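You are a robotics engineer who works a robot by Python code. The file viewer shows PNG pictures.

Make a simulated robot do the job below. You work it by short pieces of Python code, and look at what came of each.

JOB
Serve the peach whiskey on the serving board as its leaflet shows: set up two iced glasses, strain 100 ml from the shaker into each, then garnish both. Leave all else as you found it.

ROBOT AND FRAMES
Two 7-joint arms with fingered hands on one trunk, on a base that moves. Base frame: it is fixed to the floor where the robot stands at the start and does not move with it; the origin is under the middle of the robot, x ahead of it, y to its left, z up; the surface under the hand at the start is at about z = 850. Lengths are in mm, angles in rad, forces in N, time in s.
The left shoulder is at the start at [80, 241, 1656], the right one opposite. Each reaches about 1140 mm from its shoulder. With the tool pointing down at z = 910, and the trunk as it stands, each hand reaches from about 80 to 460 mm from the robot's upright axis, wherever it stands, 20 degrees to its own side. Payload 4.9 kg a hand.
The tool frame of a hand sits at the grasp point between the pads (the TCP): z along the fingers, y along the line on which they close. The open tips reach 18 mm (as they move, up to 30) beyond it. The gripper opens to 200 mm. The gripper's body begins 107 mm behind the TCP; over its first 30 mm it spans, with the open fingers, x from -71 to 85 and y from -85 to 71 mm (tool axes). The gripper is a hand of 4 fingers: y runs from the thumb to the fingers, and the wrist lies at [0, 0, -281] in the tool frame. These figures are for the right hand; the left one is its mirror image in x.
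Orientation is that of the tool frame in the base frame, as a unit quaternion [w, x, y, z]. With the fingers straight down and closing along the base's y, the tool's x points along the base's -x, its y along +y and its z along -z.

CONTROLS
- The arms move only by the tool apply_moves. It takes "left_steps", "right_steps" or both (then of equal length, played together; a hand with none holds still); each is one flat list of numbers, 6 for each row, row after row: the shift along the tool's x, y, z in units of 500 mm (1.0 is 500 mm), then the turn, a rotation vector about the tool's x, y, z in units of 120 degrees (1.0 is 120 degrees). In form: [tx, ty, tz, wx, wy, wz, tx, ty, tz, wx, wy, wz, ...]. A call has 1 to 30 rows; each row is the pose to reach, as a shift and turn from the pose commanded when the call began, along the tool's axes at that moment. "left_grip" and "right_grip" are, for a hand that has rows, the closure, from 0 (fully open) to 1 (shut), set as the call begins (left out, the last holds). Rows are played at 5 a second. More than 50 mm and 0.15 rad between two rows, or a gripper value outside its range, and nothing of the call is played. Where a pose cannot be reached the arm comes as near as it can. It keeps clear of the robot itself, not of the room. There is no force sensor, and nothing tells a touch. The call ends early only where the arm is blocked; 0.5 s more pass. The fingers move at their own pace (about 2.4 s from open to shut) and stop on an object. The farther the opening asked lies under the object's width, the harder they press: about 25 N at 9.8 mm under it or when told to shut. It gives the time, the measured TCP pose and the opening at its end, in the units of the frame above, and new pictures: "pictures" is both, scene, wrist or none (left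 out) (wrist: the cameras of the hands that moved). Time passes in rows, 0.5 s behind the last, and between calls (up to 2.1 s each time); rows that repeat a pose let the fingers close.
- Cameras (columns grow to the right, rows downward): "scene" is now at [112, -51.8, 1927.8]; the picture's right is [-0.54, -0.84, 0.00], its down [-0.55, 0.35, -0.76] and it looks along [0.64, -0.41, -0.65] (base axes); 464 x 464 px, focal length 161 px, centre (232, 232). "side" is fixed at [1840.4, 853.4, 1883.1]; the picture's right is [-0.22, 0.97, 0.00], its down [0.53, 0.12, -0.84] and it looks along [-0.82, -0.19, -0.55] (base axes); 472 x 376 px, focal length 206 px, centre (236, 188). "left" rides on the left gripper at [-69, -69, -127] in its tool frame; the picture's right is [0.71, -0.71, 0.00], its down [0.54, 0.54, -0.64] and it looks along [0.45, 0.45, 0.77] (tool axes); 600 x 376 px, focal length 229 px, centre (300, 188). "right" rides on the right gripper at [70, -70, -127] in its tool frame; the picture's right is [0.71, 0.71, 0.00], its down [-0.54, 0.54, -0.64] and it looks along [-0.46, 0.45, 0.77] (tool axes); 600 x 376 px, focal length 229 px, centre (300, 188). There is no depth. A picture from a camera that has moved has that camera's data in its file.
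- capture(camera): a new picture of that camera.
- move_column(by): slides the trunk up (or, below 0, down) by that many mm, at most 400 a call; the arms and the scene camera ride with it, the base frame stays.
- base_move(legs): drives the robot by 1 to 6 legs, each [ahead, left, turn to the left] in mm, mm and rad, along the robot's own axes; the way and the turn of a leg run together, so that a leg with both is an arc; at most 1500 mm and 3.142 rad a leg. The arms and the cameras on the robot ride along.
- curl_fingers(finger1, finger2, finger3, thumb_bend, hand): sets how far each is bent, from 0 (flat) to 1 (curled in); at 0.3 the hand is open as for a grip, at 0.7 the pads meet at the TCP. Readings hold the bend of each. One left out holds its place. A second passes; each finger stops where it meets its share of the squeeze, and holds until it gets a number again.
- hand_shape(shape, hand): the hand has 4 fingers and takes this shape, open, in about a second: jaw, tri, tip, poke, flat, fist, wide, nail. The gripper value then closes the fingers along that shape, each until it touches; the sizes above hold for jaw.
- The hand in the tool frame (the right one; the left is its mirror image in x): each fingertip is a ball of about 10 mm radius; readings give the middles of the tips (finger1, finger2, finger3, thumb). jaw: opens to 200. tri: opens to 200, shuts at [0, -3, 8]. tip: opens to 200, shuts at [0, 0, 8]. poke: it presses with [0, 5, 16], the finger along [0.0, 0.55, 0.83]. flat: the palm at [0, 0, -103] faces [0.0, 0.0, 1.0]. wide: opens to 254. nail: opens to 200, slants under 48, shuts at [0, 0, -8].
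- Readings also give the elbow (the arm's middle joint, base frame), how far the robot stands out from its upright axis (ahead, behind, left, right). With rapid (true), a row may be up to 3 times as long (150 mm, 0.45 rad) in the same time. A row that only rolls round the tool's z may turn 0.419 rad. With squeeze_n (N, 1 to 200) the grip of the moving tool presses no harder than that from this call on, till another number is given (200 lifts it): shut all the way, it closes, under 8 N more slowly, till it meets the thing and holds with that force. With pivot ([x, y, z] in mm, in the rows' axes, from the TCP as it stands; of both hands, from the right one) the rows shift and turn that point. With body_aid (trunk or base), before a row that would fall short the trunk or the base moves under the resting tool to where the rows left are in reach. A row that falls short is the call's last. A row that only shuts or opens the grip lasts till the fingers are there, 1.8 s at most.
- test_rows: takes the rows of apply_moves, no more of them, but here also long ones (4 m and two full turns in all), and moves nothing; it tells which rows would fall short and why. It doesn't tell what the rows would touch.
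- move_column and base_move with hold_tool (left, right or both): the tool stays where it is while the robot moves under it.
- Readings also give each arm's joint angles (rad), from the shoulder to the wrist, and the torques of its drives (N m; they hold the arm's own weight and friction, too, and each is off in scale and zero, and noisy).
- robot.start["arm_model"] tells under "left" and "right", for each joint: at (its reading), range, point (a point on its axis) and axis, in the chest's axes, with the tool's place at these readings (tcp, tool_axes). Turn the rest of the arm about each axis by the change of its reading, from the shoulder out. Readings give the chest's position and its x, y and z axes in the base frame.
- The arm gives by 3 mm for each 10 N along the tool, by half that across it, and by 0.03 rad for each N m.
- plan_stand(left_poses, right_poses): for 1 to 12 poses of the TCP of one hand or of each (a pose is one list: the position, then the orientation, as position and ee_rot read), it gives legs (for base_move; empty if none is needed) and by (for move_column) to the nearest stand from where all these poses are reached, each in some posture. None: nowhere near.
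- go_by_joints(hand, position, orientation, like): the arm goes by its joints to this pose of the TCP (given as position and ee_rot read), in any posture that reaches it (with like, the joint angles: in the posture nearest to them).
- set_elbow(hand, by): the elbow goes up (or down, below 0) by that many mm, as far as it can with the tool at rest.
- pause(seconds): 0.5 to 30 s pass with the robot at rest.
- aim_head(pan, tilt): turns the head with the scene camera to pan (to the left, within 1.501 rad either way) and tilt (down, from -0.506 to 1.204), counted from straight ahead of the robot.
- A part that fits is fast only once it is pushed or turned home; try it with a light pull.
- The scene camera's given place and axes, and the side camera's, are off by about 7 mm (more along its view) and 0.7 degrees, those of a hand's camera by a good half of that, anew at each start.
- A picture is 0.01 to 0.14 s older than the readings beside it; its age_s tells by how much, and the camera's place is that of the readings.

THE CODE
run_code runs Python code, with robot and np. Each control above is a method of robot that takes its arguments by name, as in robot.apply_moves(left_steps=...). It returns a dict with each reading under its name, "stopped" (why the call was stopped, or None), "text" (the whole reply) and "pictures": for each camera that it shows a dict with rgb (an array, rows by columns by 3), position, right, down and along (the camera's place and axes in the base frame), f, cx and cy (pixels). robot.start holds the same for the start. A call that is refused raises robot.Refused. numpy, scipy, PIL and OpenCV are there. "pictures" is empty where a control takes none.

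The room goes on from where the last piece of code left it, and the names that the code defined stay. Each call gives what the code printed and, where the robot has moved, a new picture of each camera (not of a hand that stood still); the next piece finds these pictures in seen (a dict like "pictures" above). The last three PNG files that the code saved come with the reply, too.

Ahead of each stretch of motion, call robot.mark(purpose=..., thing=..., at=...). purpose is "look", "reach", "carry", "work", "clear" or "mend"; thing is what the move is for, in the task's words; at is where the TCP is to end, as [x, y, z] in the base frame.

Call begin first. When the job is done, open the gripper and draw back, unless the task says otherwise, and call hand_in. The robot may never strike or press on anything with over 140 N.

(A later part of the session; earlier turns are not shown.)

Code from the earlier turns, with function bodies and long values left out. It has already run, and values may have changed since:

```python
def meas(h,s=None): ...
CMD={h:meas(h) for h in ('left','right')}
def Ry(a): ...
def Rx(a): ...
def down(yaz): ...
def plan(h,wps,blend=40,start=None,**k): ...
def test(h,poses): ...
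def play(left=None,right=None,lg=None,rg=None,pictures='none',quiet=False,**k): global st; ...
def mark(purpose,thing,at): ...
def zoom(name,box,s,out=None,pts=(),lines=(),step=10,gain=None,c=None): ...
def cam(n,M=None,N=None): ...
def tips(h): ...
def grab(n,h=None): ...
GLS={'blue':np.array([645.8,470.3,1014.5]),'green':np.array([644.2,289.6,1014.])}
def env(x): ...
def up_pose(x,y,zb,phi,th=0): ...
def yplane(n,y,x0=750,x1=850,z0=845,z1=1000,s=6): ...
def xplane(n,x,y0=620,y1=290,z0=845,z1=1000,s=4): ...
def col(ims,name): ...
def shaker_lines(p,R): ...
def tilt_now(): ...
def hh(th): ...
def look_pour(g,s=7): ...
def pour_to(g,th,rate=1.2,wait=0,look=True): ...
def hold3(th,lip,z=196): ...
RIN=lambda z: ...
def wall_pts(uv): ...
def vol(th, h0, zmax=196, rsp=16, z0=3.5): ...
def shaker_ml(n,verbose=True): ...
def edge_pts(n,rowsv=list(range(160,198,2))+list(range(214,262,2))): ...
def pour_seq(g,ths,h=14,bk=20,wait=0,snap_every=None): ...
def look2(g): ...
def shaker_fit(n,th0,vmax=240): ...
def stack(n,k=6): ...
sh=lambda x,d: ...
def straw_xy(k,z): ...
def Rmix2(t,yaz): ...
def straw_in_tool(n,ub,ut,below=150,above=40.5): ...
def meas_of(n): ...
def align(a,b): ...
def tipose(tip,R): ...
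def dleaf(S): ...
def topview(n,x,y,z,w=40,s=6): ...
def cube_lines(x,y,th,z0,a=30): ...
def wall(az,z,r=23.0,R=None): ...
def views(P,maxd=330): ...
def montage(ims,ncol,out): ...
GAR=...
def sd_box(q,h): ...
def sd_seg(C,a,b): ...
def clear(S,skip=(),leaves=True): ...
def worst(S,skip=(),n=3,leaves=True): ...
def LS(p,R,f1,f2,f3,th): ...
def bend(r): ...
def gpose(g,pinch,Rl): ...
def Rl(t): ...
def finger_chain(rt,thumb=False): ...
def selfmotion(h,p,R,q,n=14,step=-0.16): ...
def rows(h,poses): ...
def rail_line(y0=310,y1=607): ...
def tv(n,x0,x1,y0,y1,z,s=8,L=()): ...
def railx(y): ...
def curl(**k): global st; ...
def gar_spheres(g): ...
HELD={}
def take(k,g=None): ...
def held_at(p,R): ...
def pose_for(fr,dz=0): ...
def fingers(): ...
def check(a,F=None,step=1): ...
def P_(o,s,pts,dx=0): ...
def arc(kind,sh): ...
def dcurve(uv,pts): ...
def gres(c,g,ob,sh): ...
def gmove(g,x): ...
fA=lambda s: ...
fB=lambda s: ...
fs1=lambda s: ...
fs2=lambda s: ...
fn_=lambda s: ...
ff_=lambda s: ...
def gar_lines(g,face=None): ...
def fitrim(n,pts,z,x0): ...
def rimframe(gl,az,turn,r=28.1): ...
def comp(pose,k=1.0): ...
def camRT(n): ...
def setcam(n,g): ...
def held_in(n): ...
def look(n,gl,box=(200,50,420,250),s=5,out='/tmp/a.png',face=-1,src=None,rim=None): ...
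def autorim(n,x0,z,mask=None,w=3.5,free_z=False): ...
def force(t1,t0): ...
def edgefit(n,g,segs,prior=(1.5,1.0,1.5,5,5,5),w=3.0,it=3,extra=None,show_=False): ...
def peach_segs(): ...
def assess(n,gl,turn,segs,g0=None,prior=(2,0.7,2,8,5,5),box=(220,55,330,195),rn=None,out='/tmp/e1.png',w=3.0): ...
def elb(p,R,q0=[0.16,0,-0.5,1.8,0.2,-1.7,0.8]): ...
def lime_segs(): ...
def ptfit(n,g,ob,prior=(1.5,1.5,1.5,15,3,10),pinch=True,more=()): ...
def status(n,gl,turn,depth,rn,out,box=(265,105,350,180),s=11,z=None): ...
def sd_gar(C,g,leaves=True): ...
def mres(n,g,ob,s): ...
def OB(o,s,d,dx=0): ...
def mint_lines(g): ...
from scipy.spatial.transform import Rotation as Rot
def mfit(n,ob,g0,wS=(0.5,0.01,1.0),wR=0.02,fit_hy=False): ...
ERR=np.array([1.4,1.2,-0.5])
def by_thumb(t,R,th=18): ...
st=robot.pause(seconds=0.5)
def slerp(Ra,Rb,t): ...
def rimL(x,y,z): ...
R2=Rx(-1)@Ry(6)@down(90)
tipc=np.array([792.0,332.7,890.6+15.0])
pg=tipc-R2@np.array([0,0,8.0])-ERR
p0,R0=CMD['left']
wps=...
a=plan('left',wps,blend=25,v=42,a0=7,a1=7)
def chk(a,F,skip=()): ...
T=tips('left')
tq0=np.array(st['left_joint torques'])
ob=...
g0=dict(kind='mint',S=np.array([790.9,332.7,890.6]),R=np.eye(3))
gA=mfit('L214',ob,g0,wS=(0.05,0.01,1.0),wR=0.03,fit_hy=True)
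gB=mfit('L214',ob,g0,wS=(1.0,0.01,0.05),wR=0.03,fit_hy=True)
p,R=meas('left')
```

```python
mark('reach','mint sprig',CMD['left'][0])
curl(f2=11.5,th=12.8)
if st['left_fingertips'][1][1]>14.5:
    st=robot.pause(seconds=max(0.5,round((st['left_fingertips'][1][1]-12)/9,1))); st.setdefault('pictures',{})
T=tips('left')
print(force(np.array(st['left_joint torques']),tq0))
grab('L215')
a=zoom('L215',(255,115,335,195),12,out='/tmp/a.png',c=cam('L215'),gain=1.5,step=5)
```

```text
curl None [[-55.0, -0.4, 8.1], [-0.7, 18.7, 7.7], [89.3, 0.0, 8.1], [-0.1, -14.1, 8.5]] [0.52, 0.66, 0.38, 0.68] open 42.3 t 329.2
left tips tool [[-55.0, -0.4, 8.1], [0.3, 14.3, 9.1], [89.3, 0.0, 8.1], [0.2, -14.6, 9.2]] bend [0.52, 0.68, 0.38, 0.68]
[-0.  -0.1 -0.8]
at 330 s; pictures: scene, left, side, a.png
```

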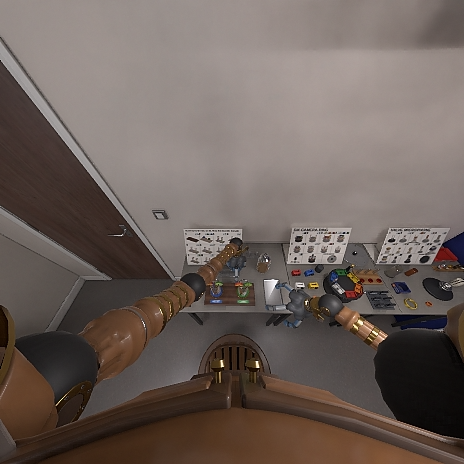

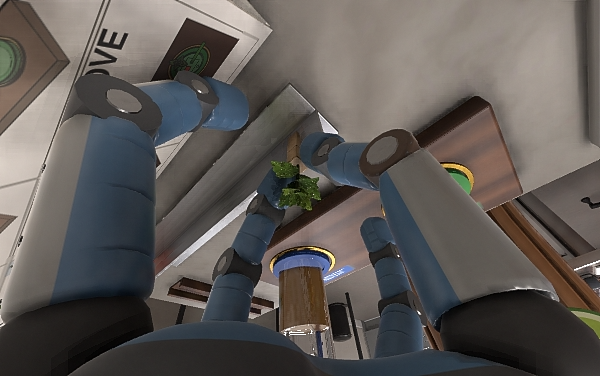

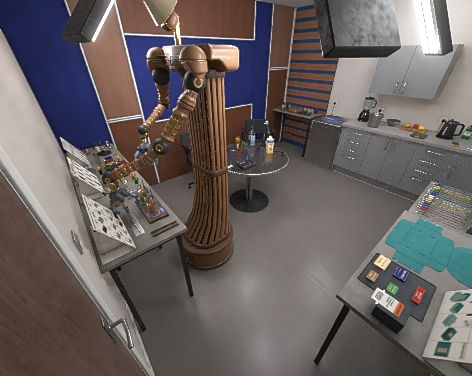

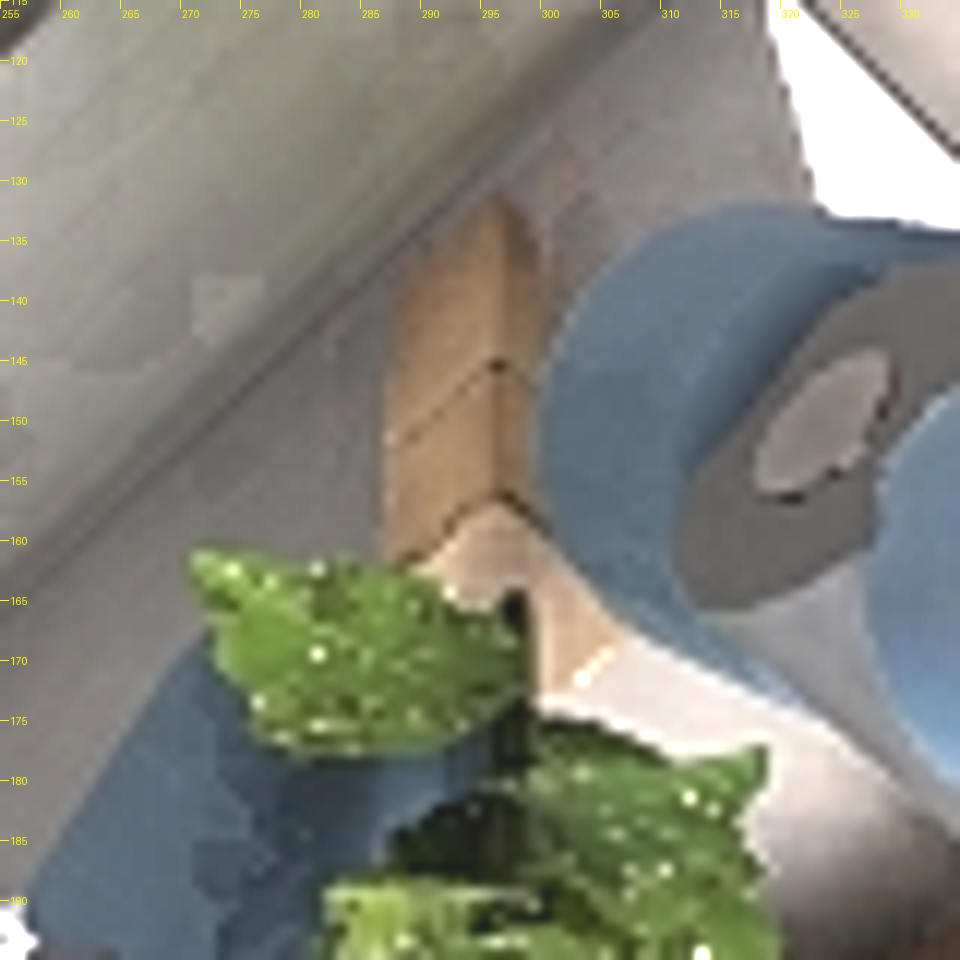

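```python
ob={'bm':(296.5,131),'bp':(287.7,139),'om':(296.5,145.3),'op':(287.2,152.7),'tm':(296.7,156),'fp':(300.3,174),'st':(297.8,165.7)}
g0=dict(kind='mint',S=np.array([791.5,332.2,889.6]),R=Ry(5))
g9=mfit('L215',ob,g0,wS=(0.05,0.01,1.0),wR=0.03,fit_hy=True)
take('mint2',g9); setcam('L215',g9); print(HELD['S'],HELD['Sc'])
fr=rimframe('green',0,0); fr2=dict(fr); fr2['R']=Ry(1.5)@fr['R']
ph,Rh=pose_for(fr2,28.5)
print(np.round(ph,1),np.round(np.degrees(Rot.from_matrix(Rh@down(90).T).as_rotvec()),1))
p0,R0=CMD['left']; phc=ph-ERR+np.array([1.2,0.8,0])
wps=[(p0+np.array([2,0,34]),R0),(np.array([791,328,1050.]),slerp(R0,Rh,0.3)),(np.array([762,310,1110.]),slerp(R0,Rh,0.6)),(phc+np.array([8,1,46]),Rh),(phc,Rh)]
a=plan('left',wps,blend=28,v=38,a0=4,a1=9)
print(len(a)); r_=test('left',a)
check(a,(55,14.3,89.3,14.6))
for dz in (12,0,-1.5):
    q,Rq=pose_for(fr2,dz); print(dz,worst(LS(q,Rq,55,14.3,89.3,14.6),(),5))
q,Rq=pose_for(fr2,0); print(worst(LS(q,Rq,55,27,89.3,27),(),5))
print('right hand',np.round(meas('right')[0])); print(np.round(tips('right')))
```

```text
L215 S [791.3 332.4 889.7] rot [-0.8  5.3  1.4] hy 4.7 res [-0.5 -0.   0.2 -0.2  0.2 -0.1  0.7  0.6 -0.1  0.1 -0.7 -0.   0.3 -0.4]
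[-0.5  0.8 22.8] [ -1.3 -24.8 167.2]
[ 672.1  288.9 1067.5] [ 0.   2.2 -1.3]
15
every row is in reach
left fingertips at the last pose, as now bent (base frame): [[753.0, -216.0, 1057.0], [718.0, -170.0, 1059.0], [640.0, -125.0, 1063.0], [700.0, -193.0, 1059.0]]
[792. 332. 918.] rail 8.6 leaflet 19.2 | rail -2.4
[792. 332. 926.] rail 16.2 leaflet 22.8 | rail -1.9
[793. 332. 937.] rail 27.5 leaflet 28.4 | rail -0.3
[793. 331. 952.] green 31.8 leaflet 36.2 | rail 14.3
[793. 331. 971.] green 31.5 peachG 43.0 | rail 33.0
[792. 330. 993.] green 30.6 peachG 42.2 | rail 55.4
[ 792.  329. 1019.] green 30.8 peachG 42.7 | rail 81.6
[ 788.  326. 1049.] green 38.4 peachG 44.6 | green 108.7
[ 777.  319. 1080.] peachG 54.2 green 55.8 | green 98.4
[ 755.  309. 1106.] straw_green 42.0 peachG 68.9 | green 86.4
[ 720.  300. 1112.] straw_green 19.4 limeG 69.6 | green 63.6
[ 689.  292. 1109.] straw_green 18.7 limeG 67.3 | green 47.3
[ 676.  289. 1090.] straw_green 20.7 limeG 44.1 | limeG 27.4
[ 673.  289. 1075.] straw_green 23.0 limeG 30.1 | green 12.5
[ 672.  289. 1068.] limeG 24.1 straw_green 24.2 | green 5.3
12 limeG 15.4 green 16.4 peachG 19.9 straw_green 24.1 limeB 94.4
0 green 4.4 limeG 13.9 peachG 14.4 straw_green 22.0 limeB 88.2
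-1.5 green 2.9 limeG 13.9 peachG 14.0 straw_green 21.6 limeB 87.4
green 7.0 limeG 13.6 peachG 13.9 straw_green 22.0 limeB 81.1
right hand [ 504.   94. 1098.]
right tips tool [[84.0, 0.0, 8.2], [0.0, 85.1, 8.4], [-85.2, 0.8, 8.8], [0.5, -84.0, 7.9]] bend [0.4, 0.4, 0.4, 0.42]
[[ 428.   84. 1063.]
 [ 484.  175. 1118.]
 [ 586.  112. 1117.]
 [ 528.   21. 1063.]]
at 330 s; pictures: scene, side
```

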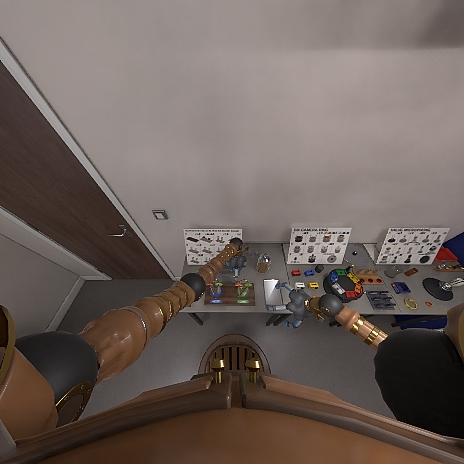

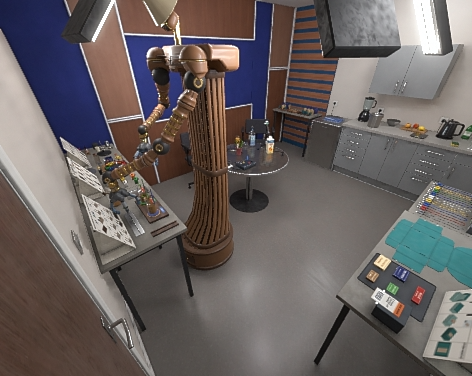

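```python
mark('carry','mint sprig',a[-1][0])
play(left=a,pictures='wrist')
T=tips('left'); tqh=np.array(st['left_joint torques'])
grab('L216'); grab('R216')
gh=held_in('L216'); print(gh['S'],np.round(np.degrees(Rot.from_matrix(gh['R']).as_rotvec()),1))
gx,gy,gz=GLS['green']
r1=autorim('L216',np.array([gx,gy]),gz); print(r1)
r2=autorim('L216',np.array([gx,gy]),gz,free_z=True); print(r2)
a_=zoom('L216',(255,95,355,195),11,out='/tmp/a.png',c=cam('L216'),gain=1.3,step=5,lines=mint_lines(gh)+rimL(*r1[0][:3]))
b=zoom('R216',(255,170,315,230),17,out='/tmp/b.png',c=cam('R216'),gain=1.2,step=5,lines=mint_lines(gh)+rimL(gx,gy,gz))
```

```text
left at [ 674.   288.6 1068.6] err [2.1 0.  0.6] rot err(deg) [0.1 0.2 0.4] open 42.1 fingers q [-0.16, 0.21, -0.53, 1.58, 0.13, -1.79, 2.25] elbow [ 361.2  552.5 1307.6] t 333.3
left tips tool [[-55.0, -0.4, 8.1], [-1.4, 10.8, 8.5], [89.3, 0.0, 8.1], [0.4, -15.4, 8.4]] bend [0.52, 0.69, 0.38, 0.68]
[ 674.8  289.5 1044.3] [-0.   1.8  0.2]
(array([ 643.1,  291.6, 1016.2,   28.6]), 28, np.float64(0.15401555335685346))
(array([ 643.7,  291.2, 1017.2,   28.4]), 28, np.float64(0.15461710585722266))
at 333 s; pictures: scene, left, side, a.png, b.png
```

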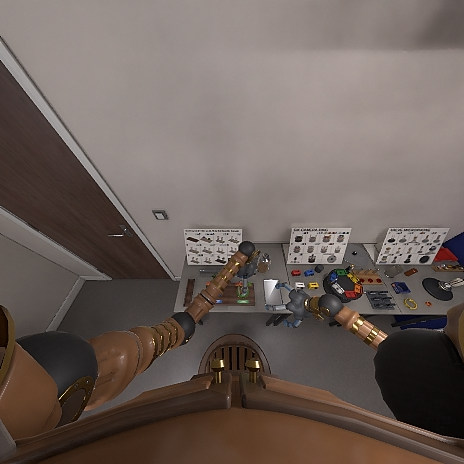

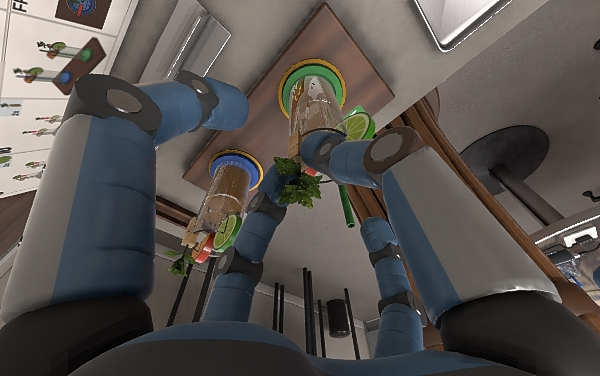

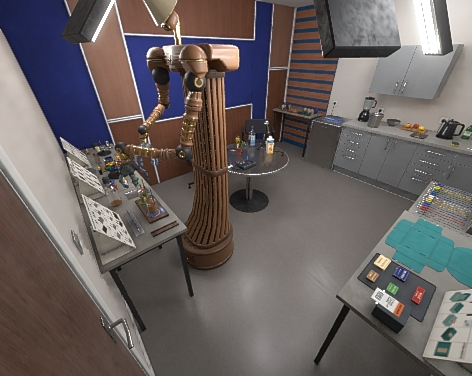

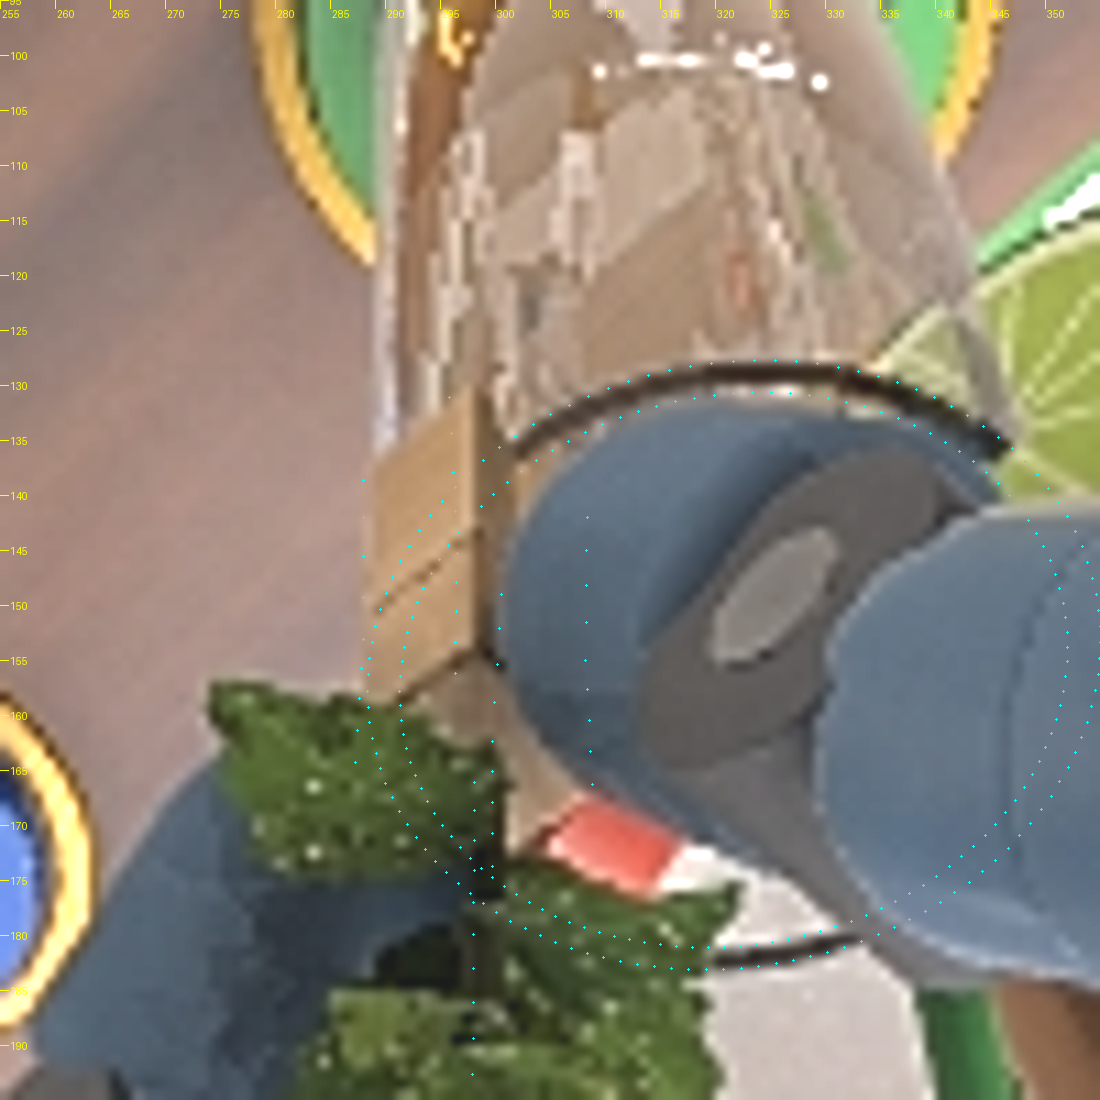

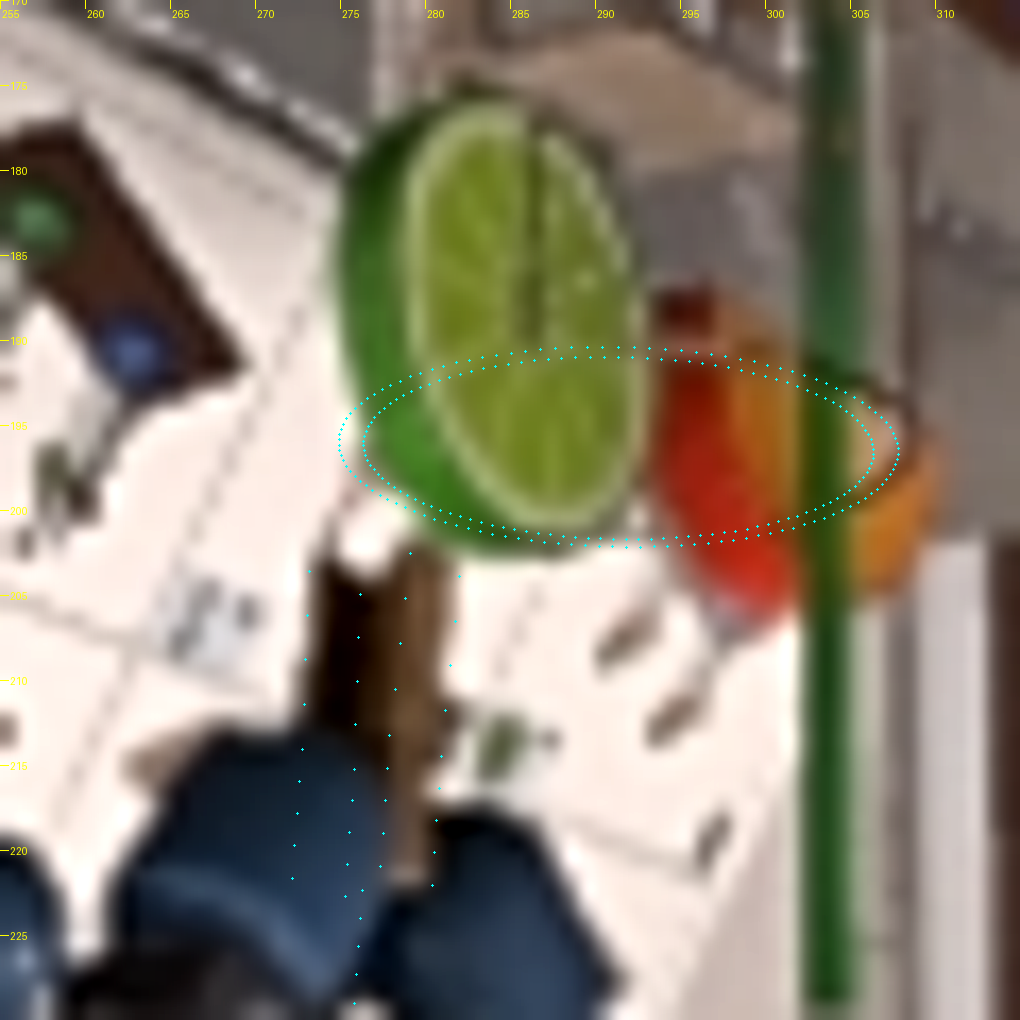

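```python
ob={'bm':(298.3,129.5),'bp':(288.7,138),'om':(298.7,143),'op':(288.7,150.8),'tm':(299,154),'fp':(302,172.5)}
g10=mfit('L216',ob,gh,wS=(0.02,0.02,1.0),wR=0.05,fit_hy=True)
setcam('L216',g10)
print('mouth',g10['S']+g10['R']@np.array([0,0,-20.]),'back point',r1[0][0]+28.3,r1[0][1], r2[0][0]+28.3,r2[0][1])
```

```text
L216 S [ 674.9  287.6 1044.4] rot [ 1.2  2.  -0.7] hy 4.87 res [-0.7 -0.1  0.3 -0.4  0.2  0.1  0.7  0.9  0.1 -0.4 -0.7 -0.2]
mouth [ 674.2  288.  1024.4] back point 671.4013365251644 291.58703207753024 671.9845271346015 291.1636233304656
at 333 s; pictures: none, as the robot has not moved
```

```python
p0,R0=CMD['left']
ds=[(-1.9,2.0,-0.5),(-3.1,3.3,-2.2),(-3.2,3.3,-6.5),(-3.2,3.3,-12),(-3.2,3.3,-16)]
mark('carry','mint sprig',p0+np.array(ds[-1]))
play(left=[(p0+np.array(d),R0) for d in ds],pictures='wrist')
T=tips('left'); print(force(np.array(st['left_joint torques']),tqh))
grab('L217'); grab('R217')
gh=held_in('L217'); print(gh['S'],np.round(np.degrees(Rot.from_matrix(gh['R']).as_rotvec()),1))
r1=autorim('L217',np.array([gx,gy]),gz); print(r1)
r2=autorim('L217',np.array([gx,gy]),gz,free_z=True); print(r2)
a_=zoom('L217',(265,110,355,200),12,out='/tmp/a.png',c=cam('L217'),gain=1.3,step=5,lines=mint_lines(gh)+rimL(*r1[0][:3]))
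b=zoom('R217',(255,170,305,220),19,out='/tmp/b.png',c=cam('R217'),gain=1.2,step=5)
```

```text
left at [ 670.   292.1 1051.1] err [ 1.4  0.3 -0.9] rot err(deg) [0.2 0.1 0.4] open 42.1 fingers q [-0.16, 0.2, -0.53, 1.56, 0.12, -1.75, 2.24] elbow [ 354.4  553.2 1312.8] t 334.7
left tips tool [[-55.0, -0.4, 8.1], [-1.4, 10.8, 8.5], [89.3, 0.0, 8.1], [0.4, -15.4, 8.4]] bend [0.52, 0.69, 0.38, 0.68]
[-0.2 -0.8  0.4]
[ 672.   291.4 1028.2] [ 1.2  1.9 -0.6]
(array([ 643.2,  291.3, 1016.2,   28.6]), 12, np.float64(0.2661057376473397))
(array([ 644.2,  290.8, 1017.6,   28.5]), 12, np.float64(0.30042130165306485))
at 335 s; pictures: scene, left, side, a.png, b.png
```

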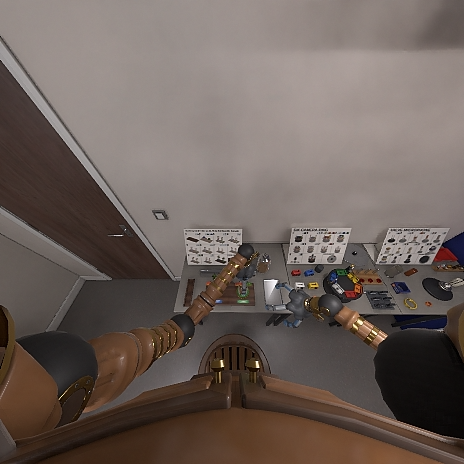

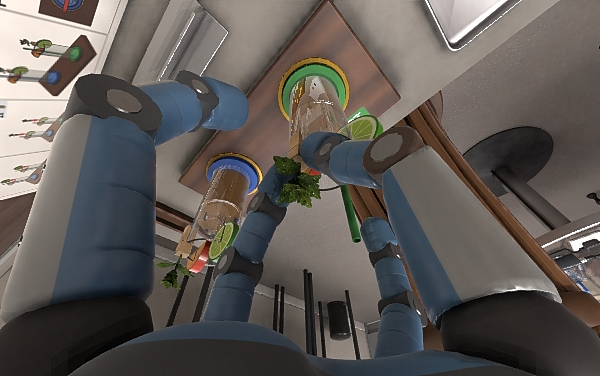

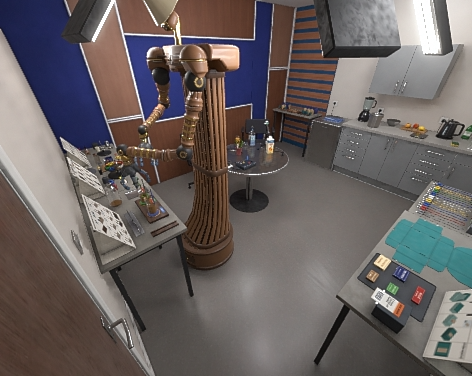

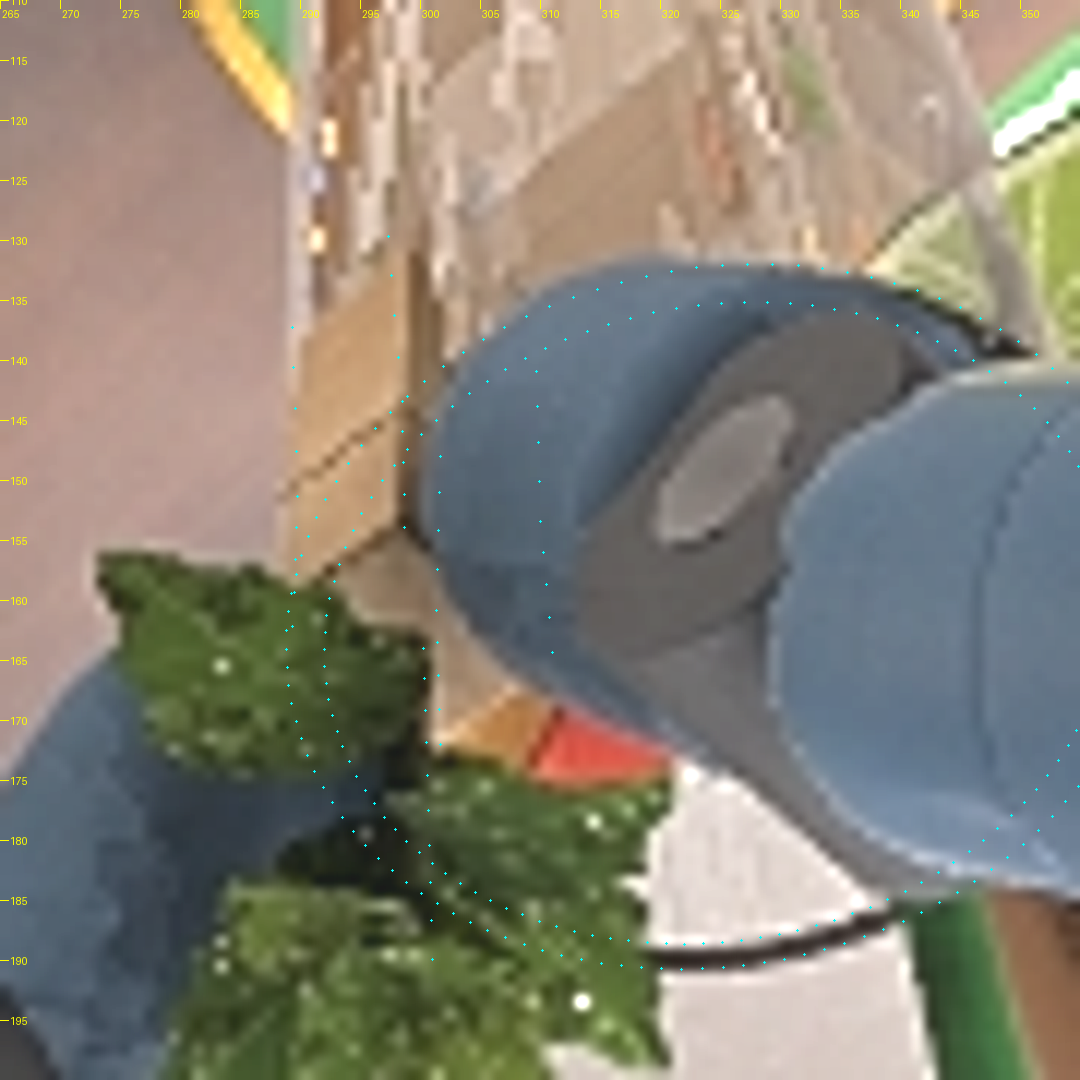

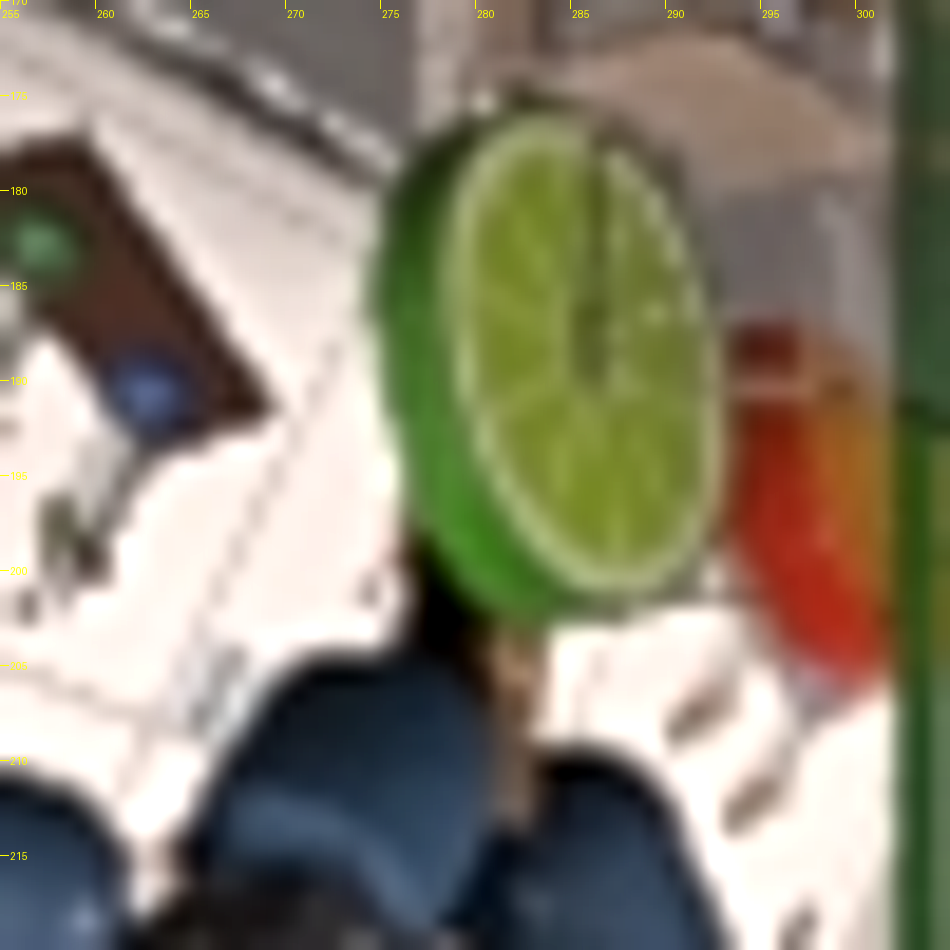

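```python
p0,R0=CMD['left']
ds=[(-0.4,0,-3.5),(-0.6,0,-7.5),(-0.7,0,-10.5),(-0.7,0,-12.4),(-0.7,0,-13.6)]
mark('carry','mint sprig',p0+np.array(ds[-1]))
play(left=[(p0+np.array(d),R0) for d in ds],pictures='wrist')
T=tips('left'); print(force(np.array(st['left_joint torques']),tqh))
grab('L218'); grab('R218')
gh=held_in('L218'); print(gh['S'],np.round(np.degrees(Rot.from_matrix(gh['R']).as_rotvec()),1))
ims=[zoom(n,(275,120,325,185),14,c=cam(n),gain=1.3,step=5) for n in ('L217','L218')]
montage(ims,2,'/tmp/a.png')
b=zoom('R218',(255,170,305,220),19,out='/tmp/b.png',c=cam('R218'),gain=1.2,step=5)
```

```text
left at [ 669.7  293.2 1038.6] err [1.7 1.4 0.2] rot err(deg) [0.1 0.2 0.4] open 42.1 fingers q [-0.16, 0.19, -0.53, 1.53, 0.12, -1.72, 2.24] elbow [ 352.1  552.2 1310.4] t 335.9
left tips tool [[-55.0, -0.4, 8.1], [-1.4, 10.8, 8.5], [89.3, 0.0, 8.1], [0.4, -15.4, 8.4]] bend [0.52, 0.69, 0.38, 0.68]
[ 0.4 -1.2 -0.3]
[ 671.2  288.8 1015.1] [ 1.1  1.8 -0.7]
at 336 s; pictures: scene, left, side, a.png, b.png
```

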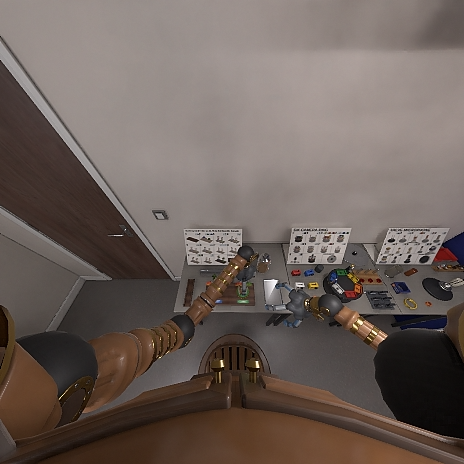

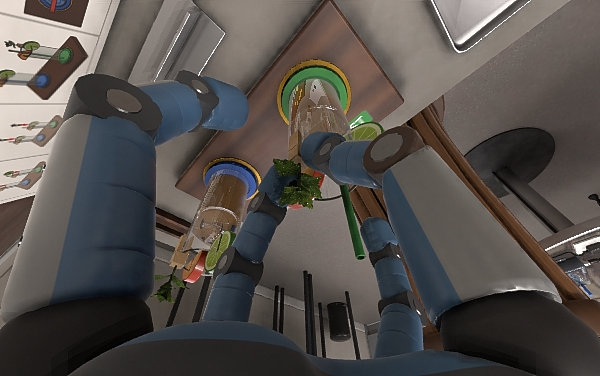

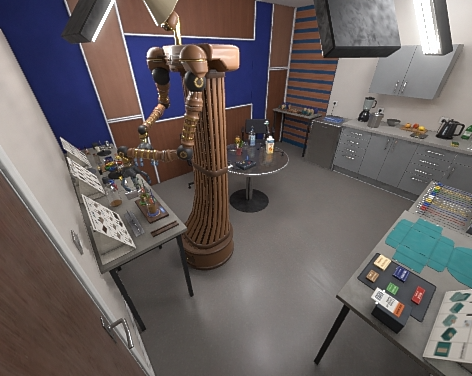

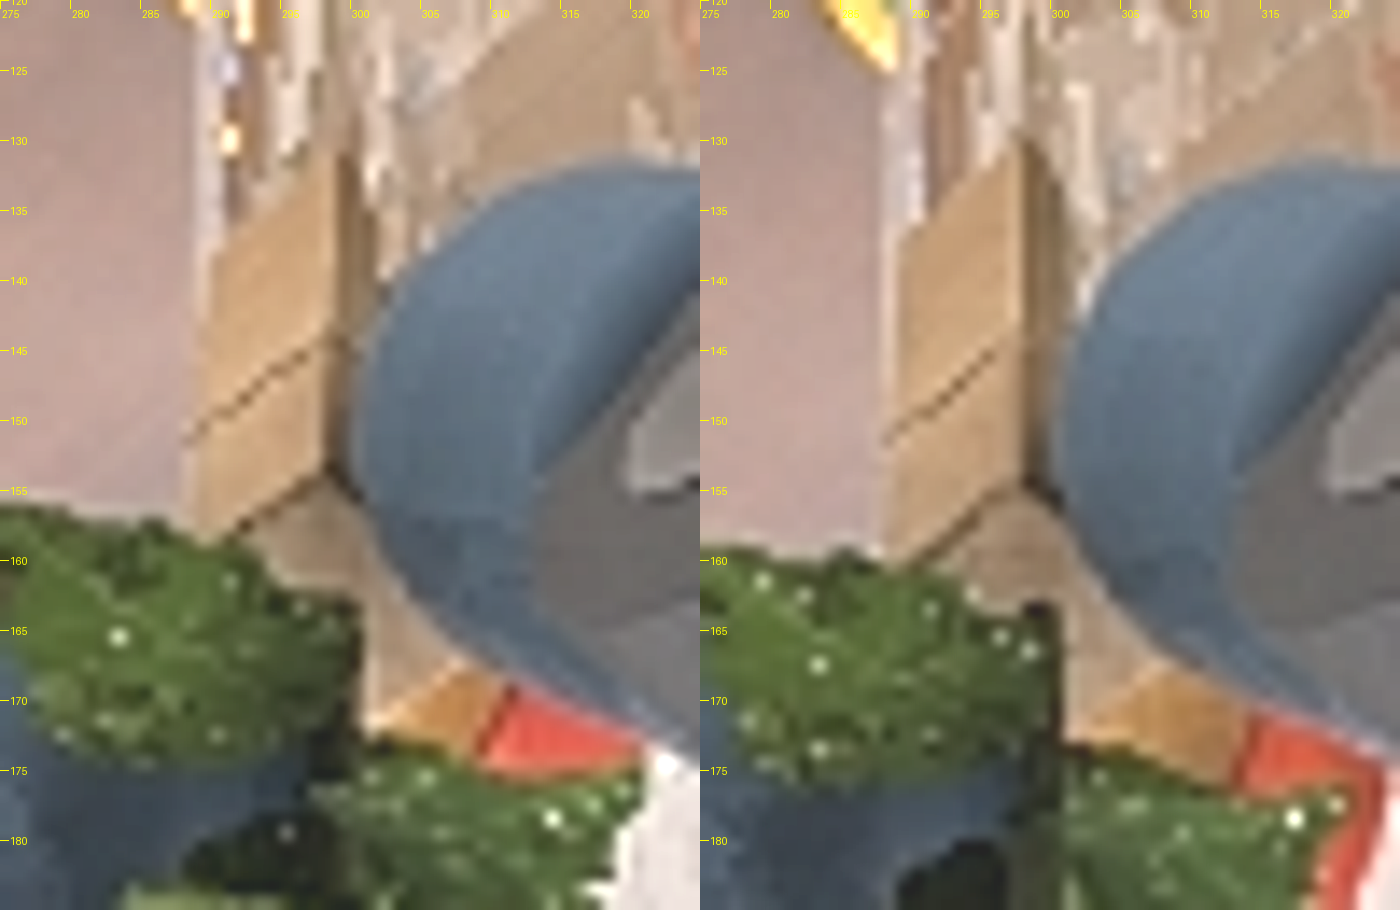

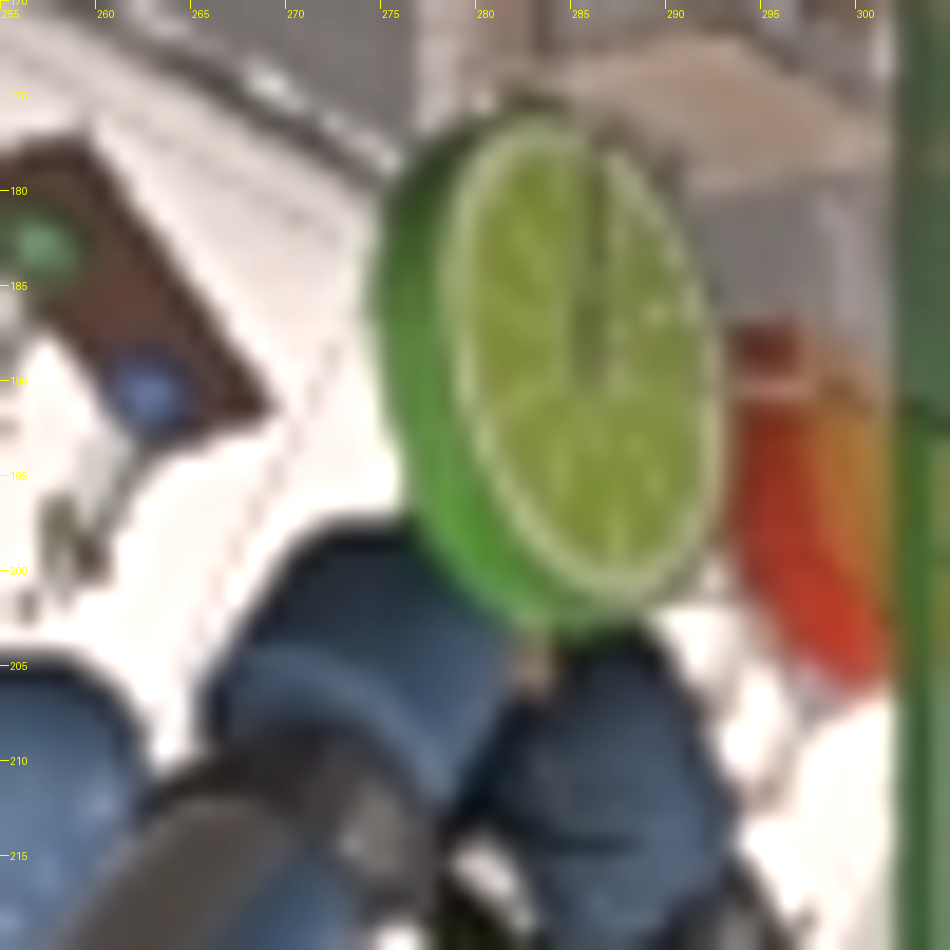

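```python
p0,R0=CMD['left']
ds=[(0.1,-0.2,-1.0),(0.2,-0.3,-1.9)]
mark('work','mint sprig',p0+np.array(ds[-1]))
play(left=[(p0+np.array(d),R0) for d in ds],pictures='wrist')
T=tips('left'); print(force(np.array(st['left_joint torques']),tqh))
grab('L219')
ims=[zoom(n,(275,120,325,185),14,c=cam(n),gain=1.3,step=5) for n in ('L218','L219')]
montage(ims,2,'/tmp/a.png')
```

```text
left at [ 670.2  291.5 1035.5] err [ 2.1 -0.  -1. ] rot err(deg) [0.1 0.2 0.4] open 42.1 fingers q [-0.16, 0.19, -0.53, 1.52, 0.12, -1.72, 2.24] elbow [ 352.1  552.2 1310.4] t 336.5
left tips tool [[-55.0, -0.4, 8.1], [-1.4, 10.8, 8.5], [89.3, 0.0, 8.1], [0.4, -15.4, 8.4]] bend [0.52, 0.7, 0.38, 0.68]
[-0.8  0.3  1. ]
at 337 s; pictures: scene, side, a.png
```

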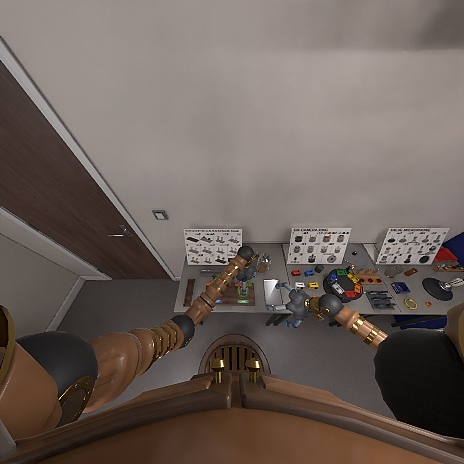

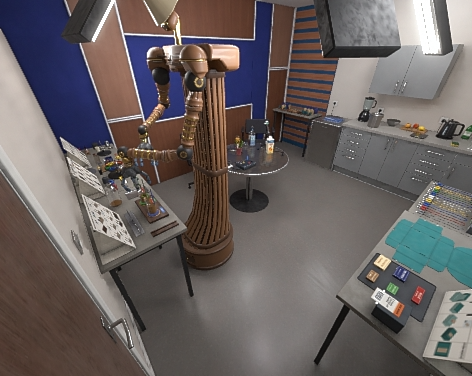

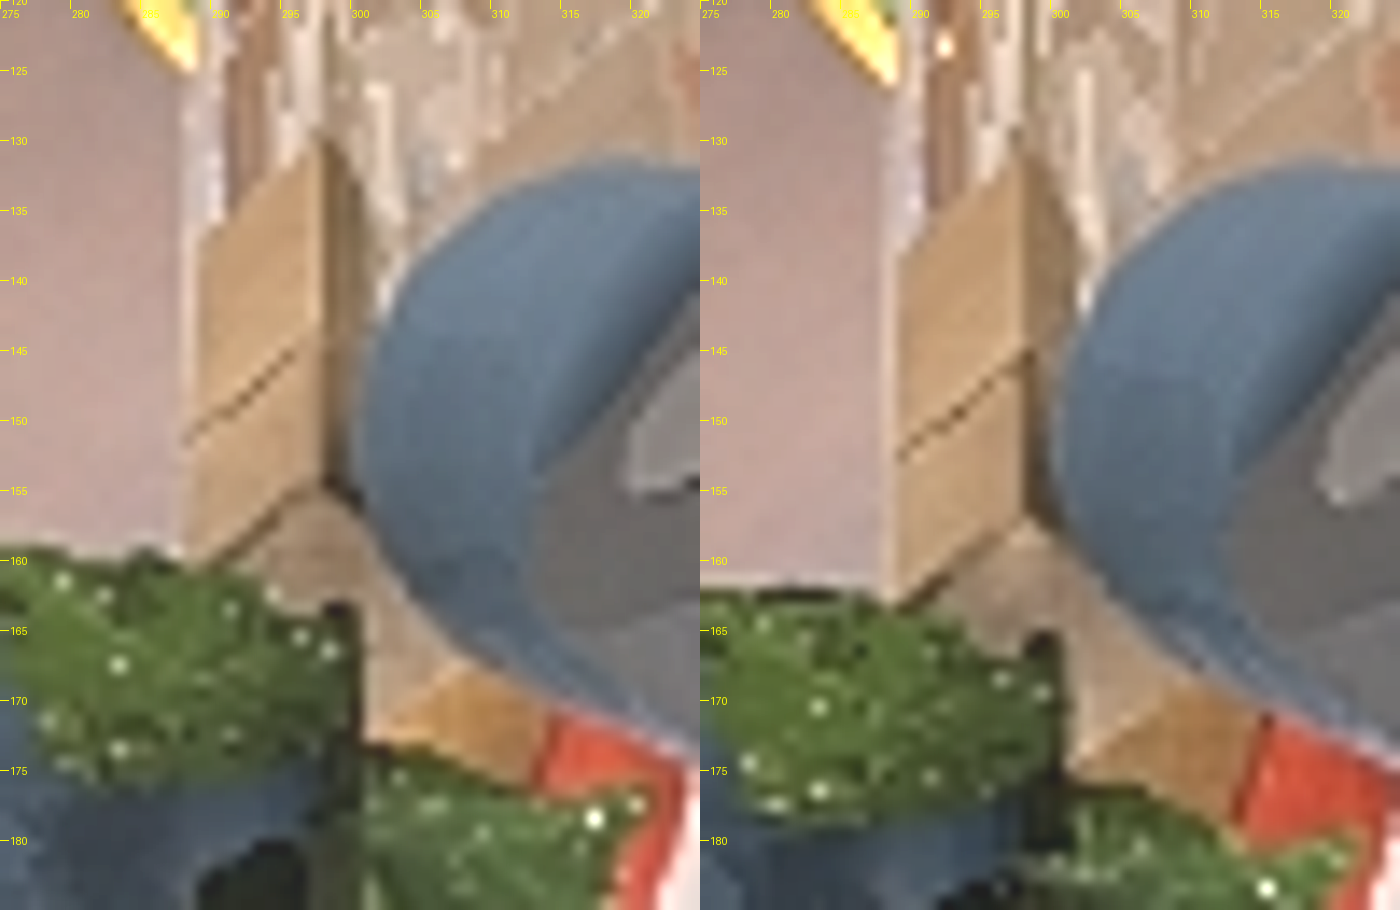

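```python
GAR['mintG']=dict(kind='mint',S=np.array([671.6,290.3,1016.2]),R=np.eye(3)); HELD.clear()
p0,R0=CMD['left']
R3=Ry(6)@R0
wps=[(p0+np.array([0,0,66]),R0),(p0+np.array([8,10,100]),R3)]
a=plan('left',wps,blend=20,v=30,a0=4,a1=14)
print([np.round(p-p0,1).tolist() for p,R in a])
mark('clear','mint sprig',a[-1][0])
curl(f2=30,th=30)
grab('L220')
a_=zoom('L220',(255,110,365,220),10,out='/tmp/a.png',c=cam('L220'),gain=1.3,step=5)
f=st['left_fingertips']
assert f[1][1]>17 and f[3][1]<-22, f
play(left=a,pictures='wrist')
T=tips('left')
grab('L221'); grab('R221')
b=zoom('R221',(255,120,375,260),8,c=cam('R221'),gain=1.15,step=200).rotate(180); b.save('/tmp/b.png')
c_=zoom('L221',(160,10,420,230),5,out='/tmp/c.png',c=cam('L221'),gain=1.3,step=20)
```

```text
[[0.0, 0.0, 3.6], [-0.0, -0.0, 10.4], [-0.0, 0.0, 20.6], [-0.0, 0.0, 34.1], [0.1, 0.1, 50.9], [1.8, 2.3, 70.9], [5.8, 7.2, 90.5], [8.0, 10.0, 100.0]]
curl None [[-55.0, -0.4, 8.1], [-0.2, 20.0, 6.9], [89.3, 0.0, 8.1], [-0.6, -29.5, 7.9]] [0.52, 0.66, 0.38, 0.62] open 47.6 t 337.8
left at [ 678.5  301.5 1137.1] err [ 2.3 -0.1  0.6] rot err(deg) [0.3 0.1 0.3] open 47.8 fingers q [-0.13, 0.29, -0.52, 1.65, 0.24, -2.0, 2.27] elbow [ 394.9  553.  1320. ] t 339.9
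left tips tool [[-55.0, -0.4, 8.1], [0.2, 29.5, 8.0], [89.3, 0.0, 8.1], [-0.6, -29.5, 7.9]] bend [0.52, 0.62, 0.38, 0.62]
at 340 s; pictures: scene, left, side, a.png, b.png, c.png
```

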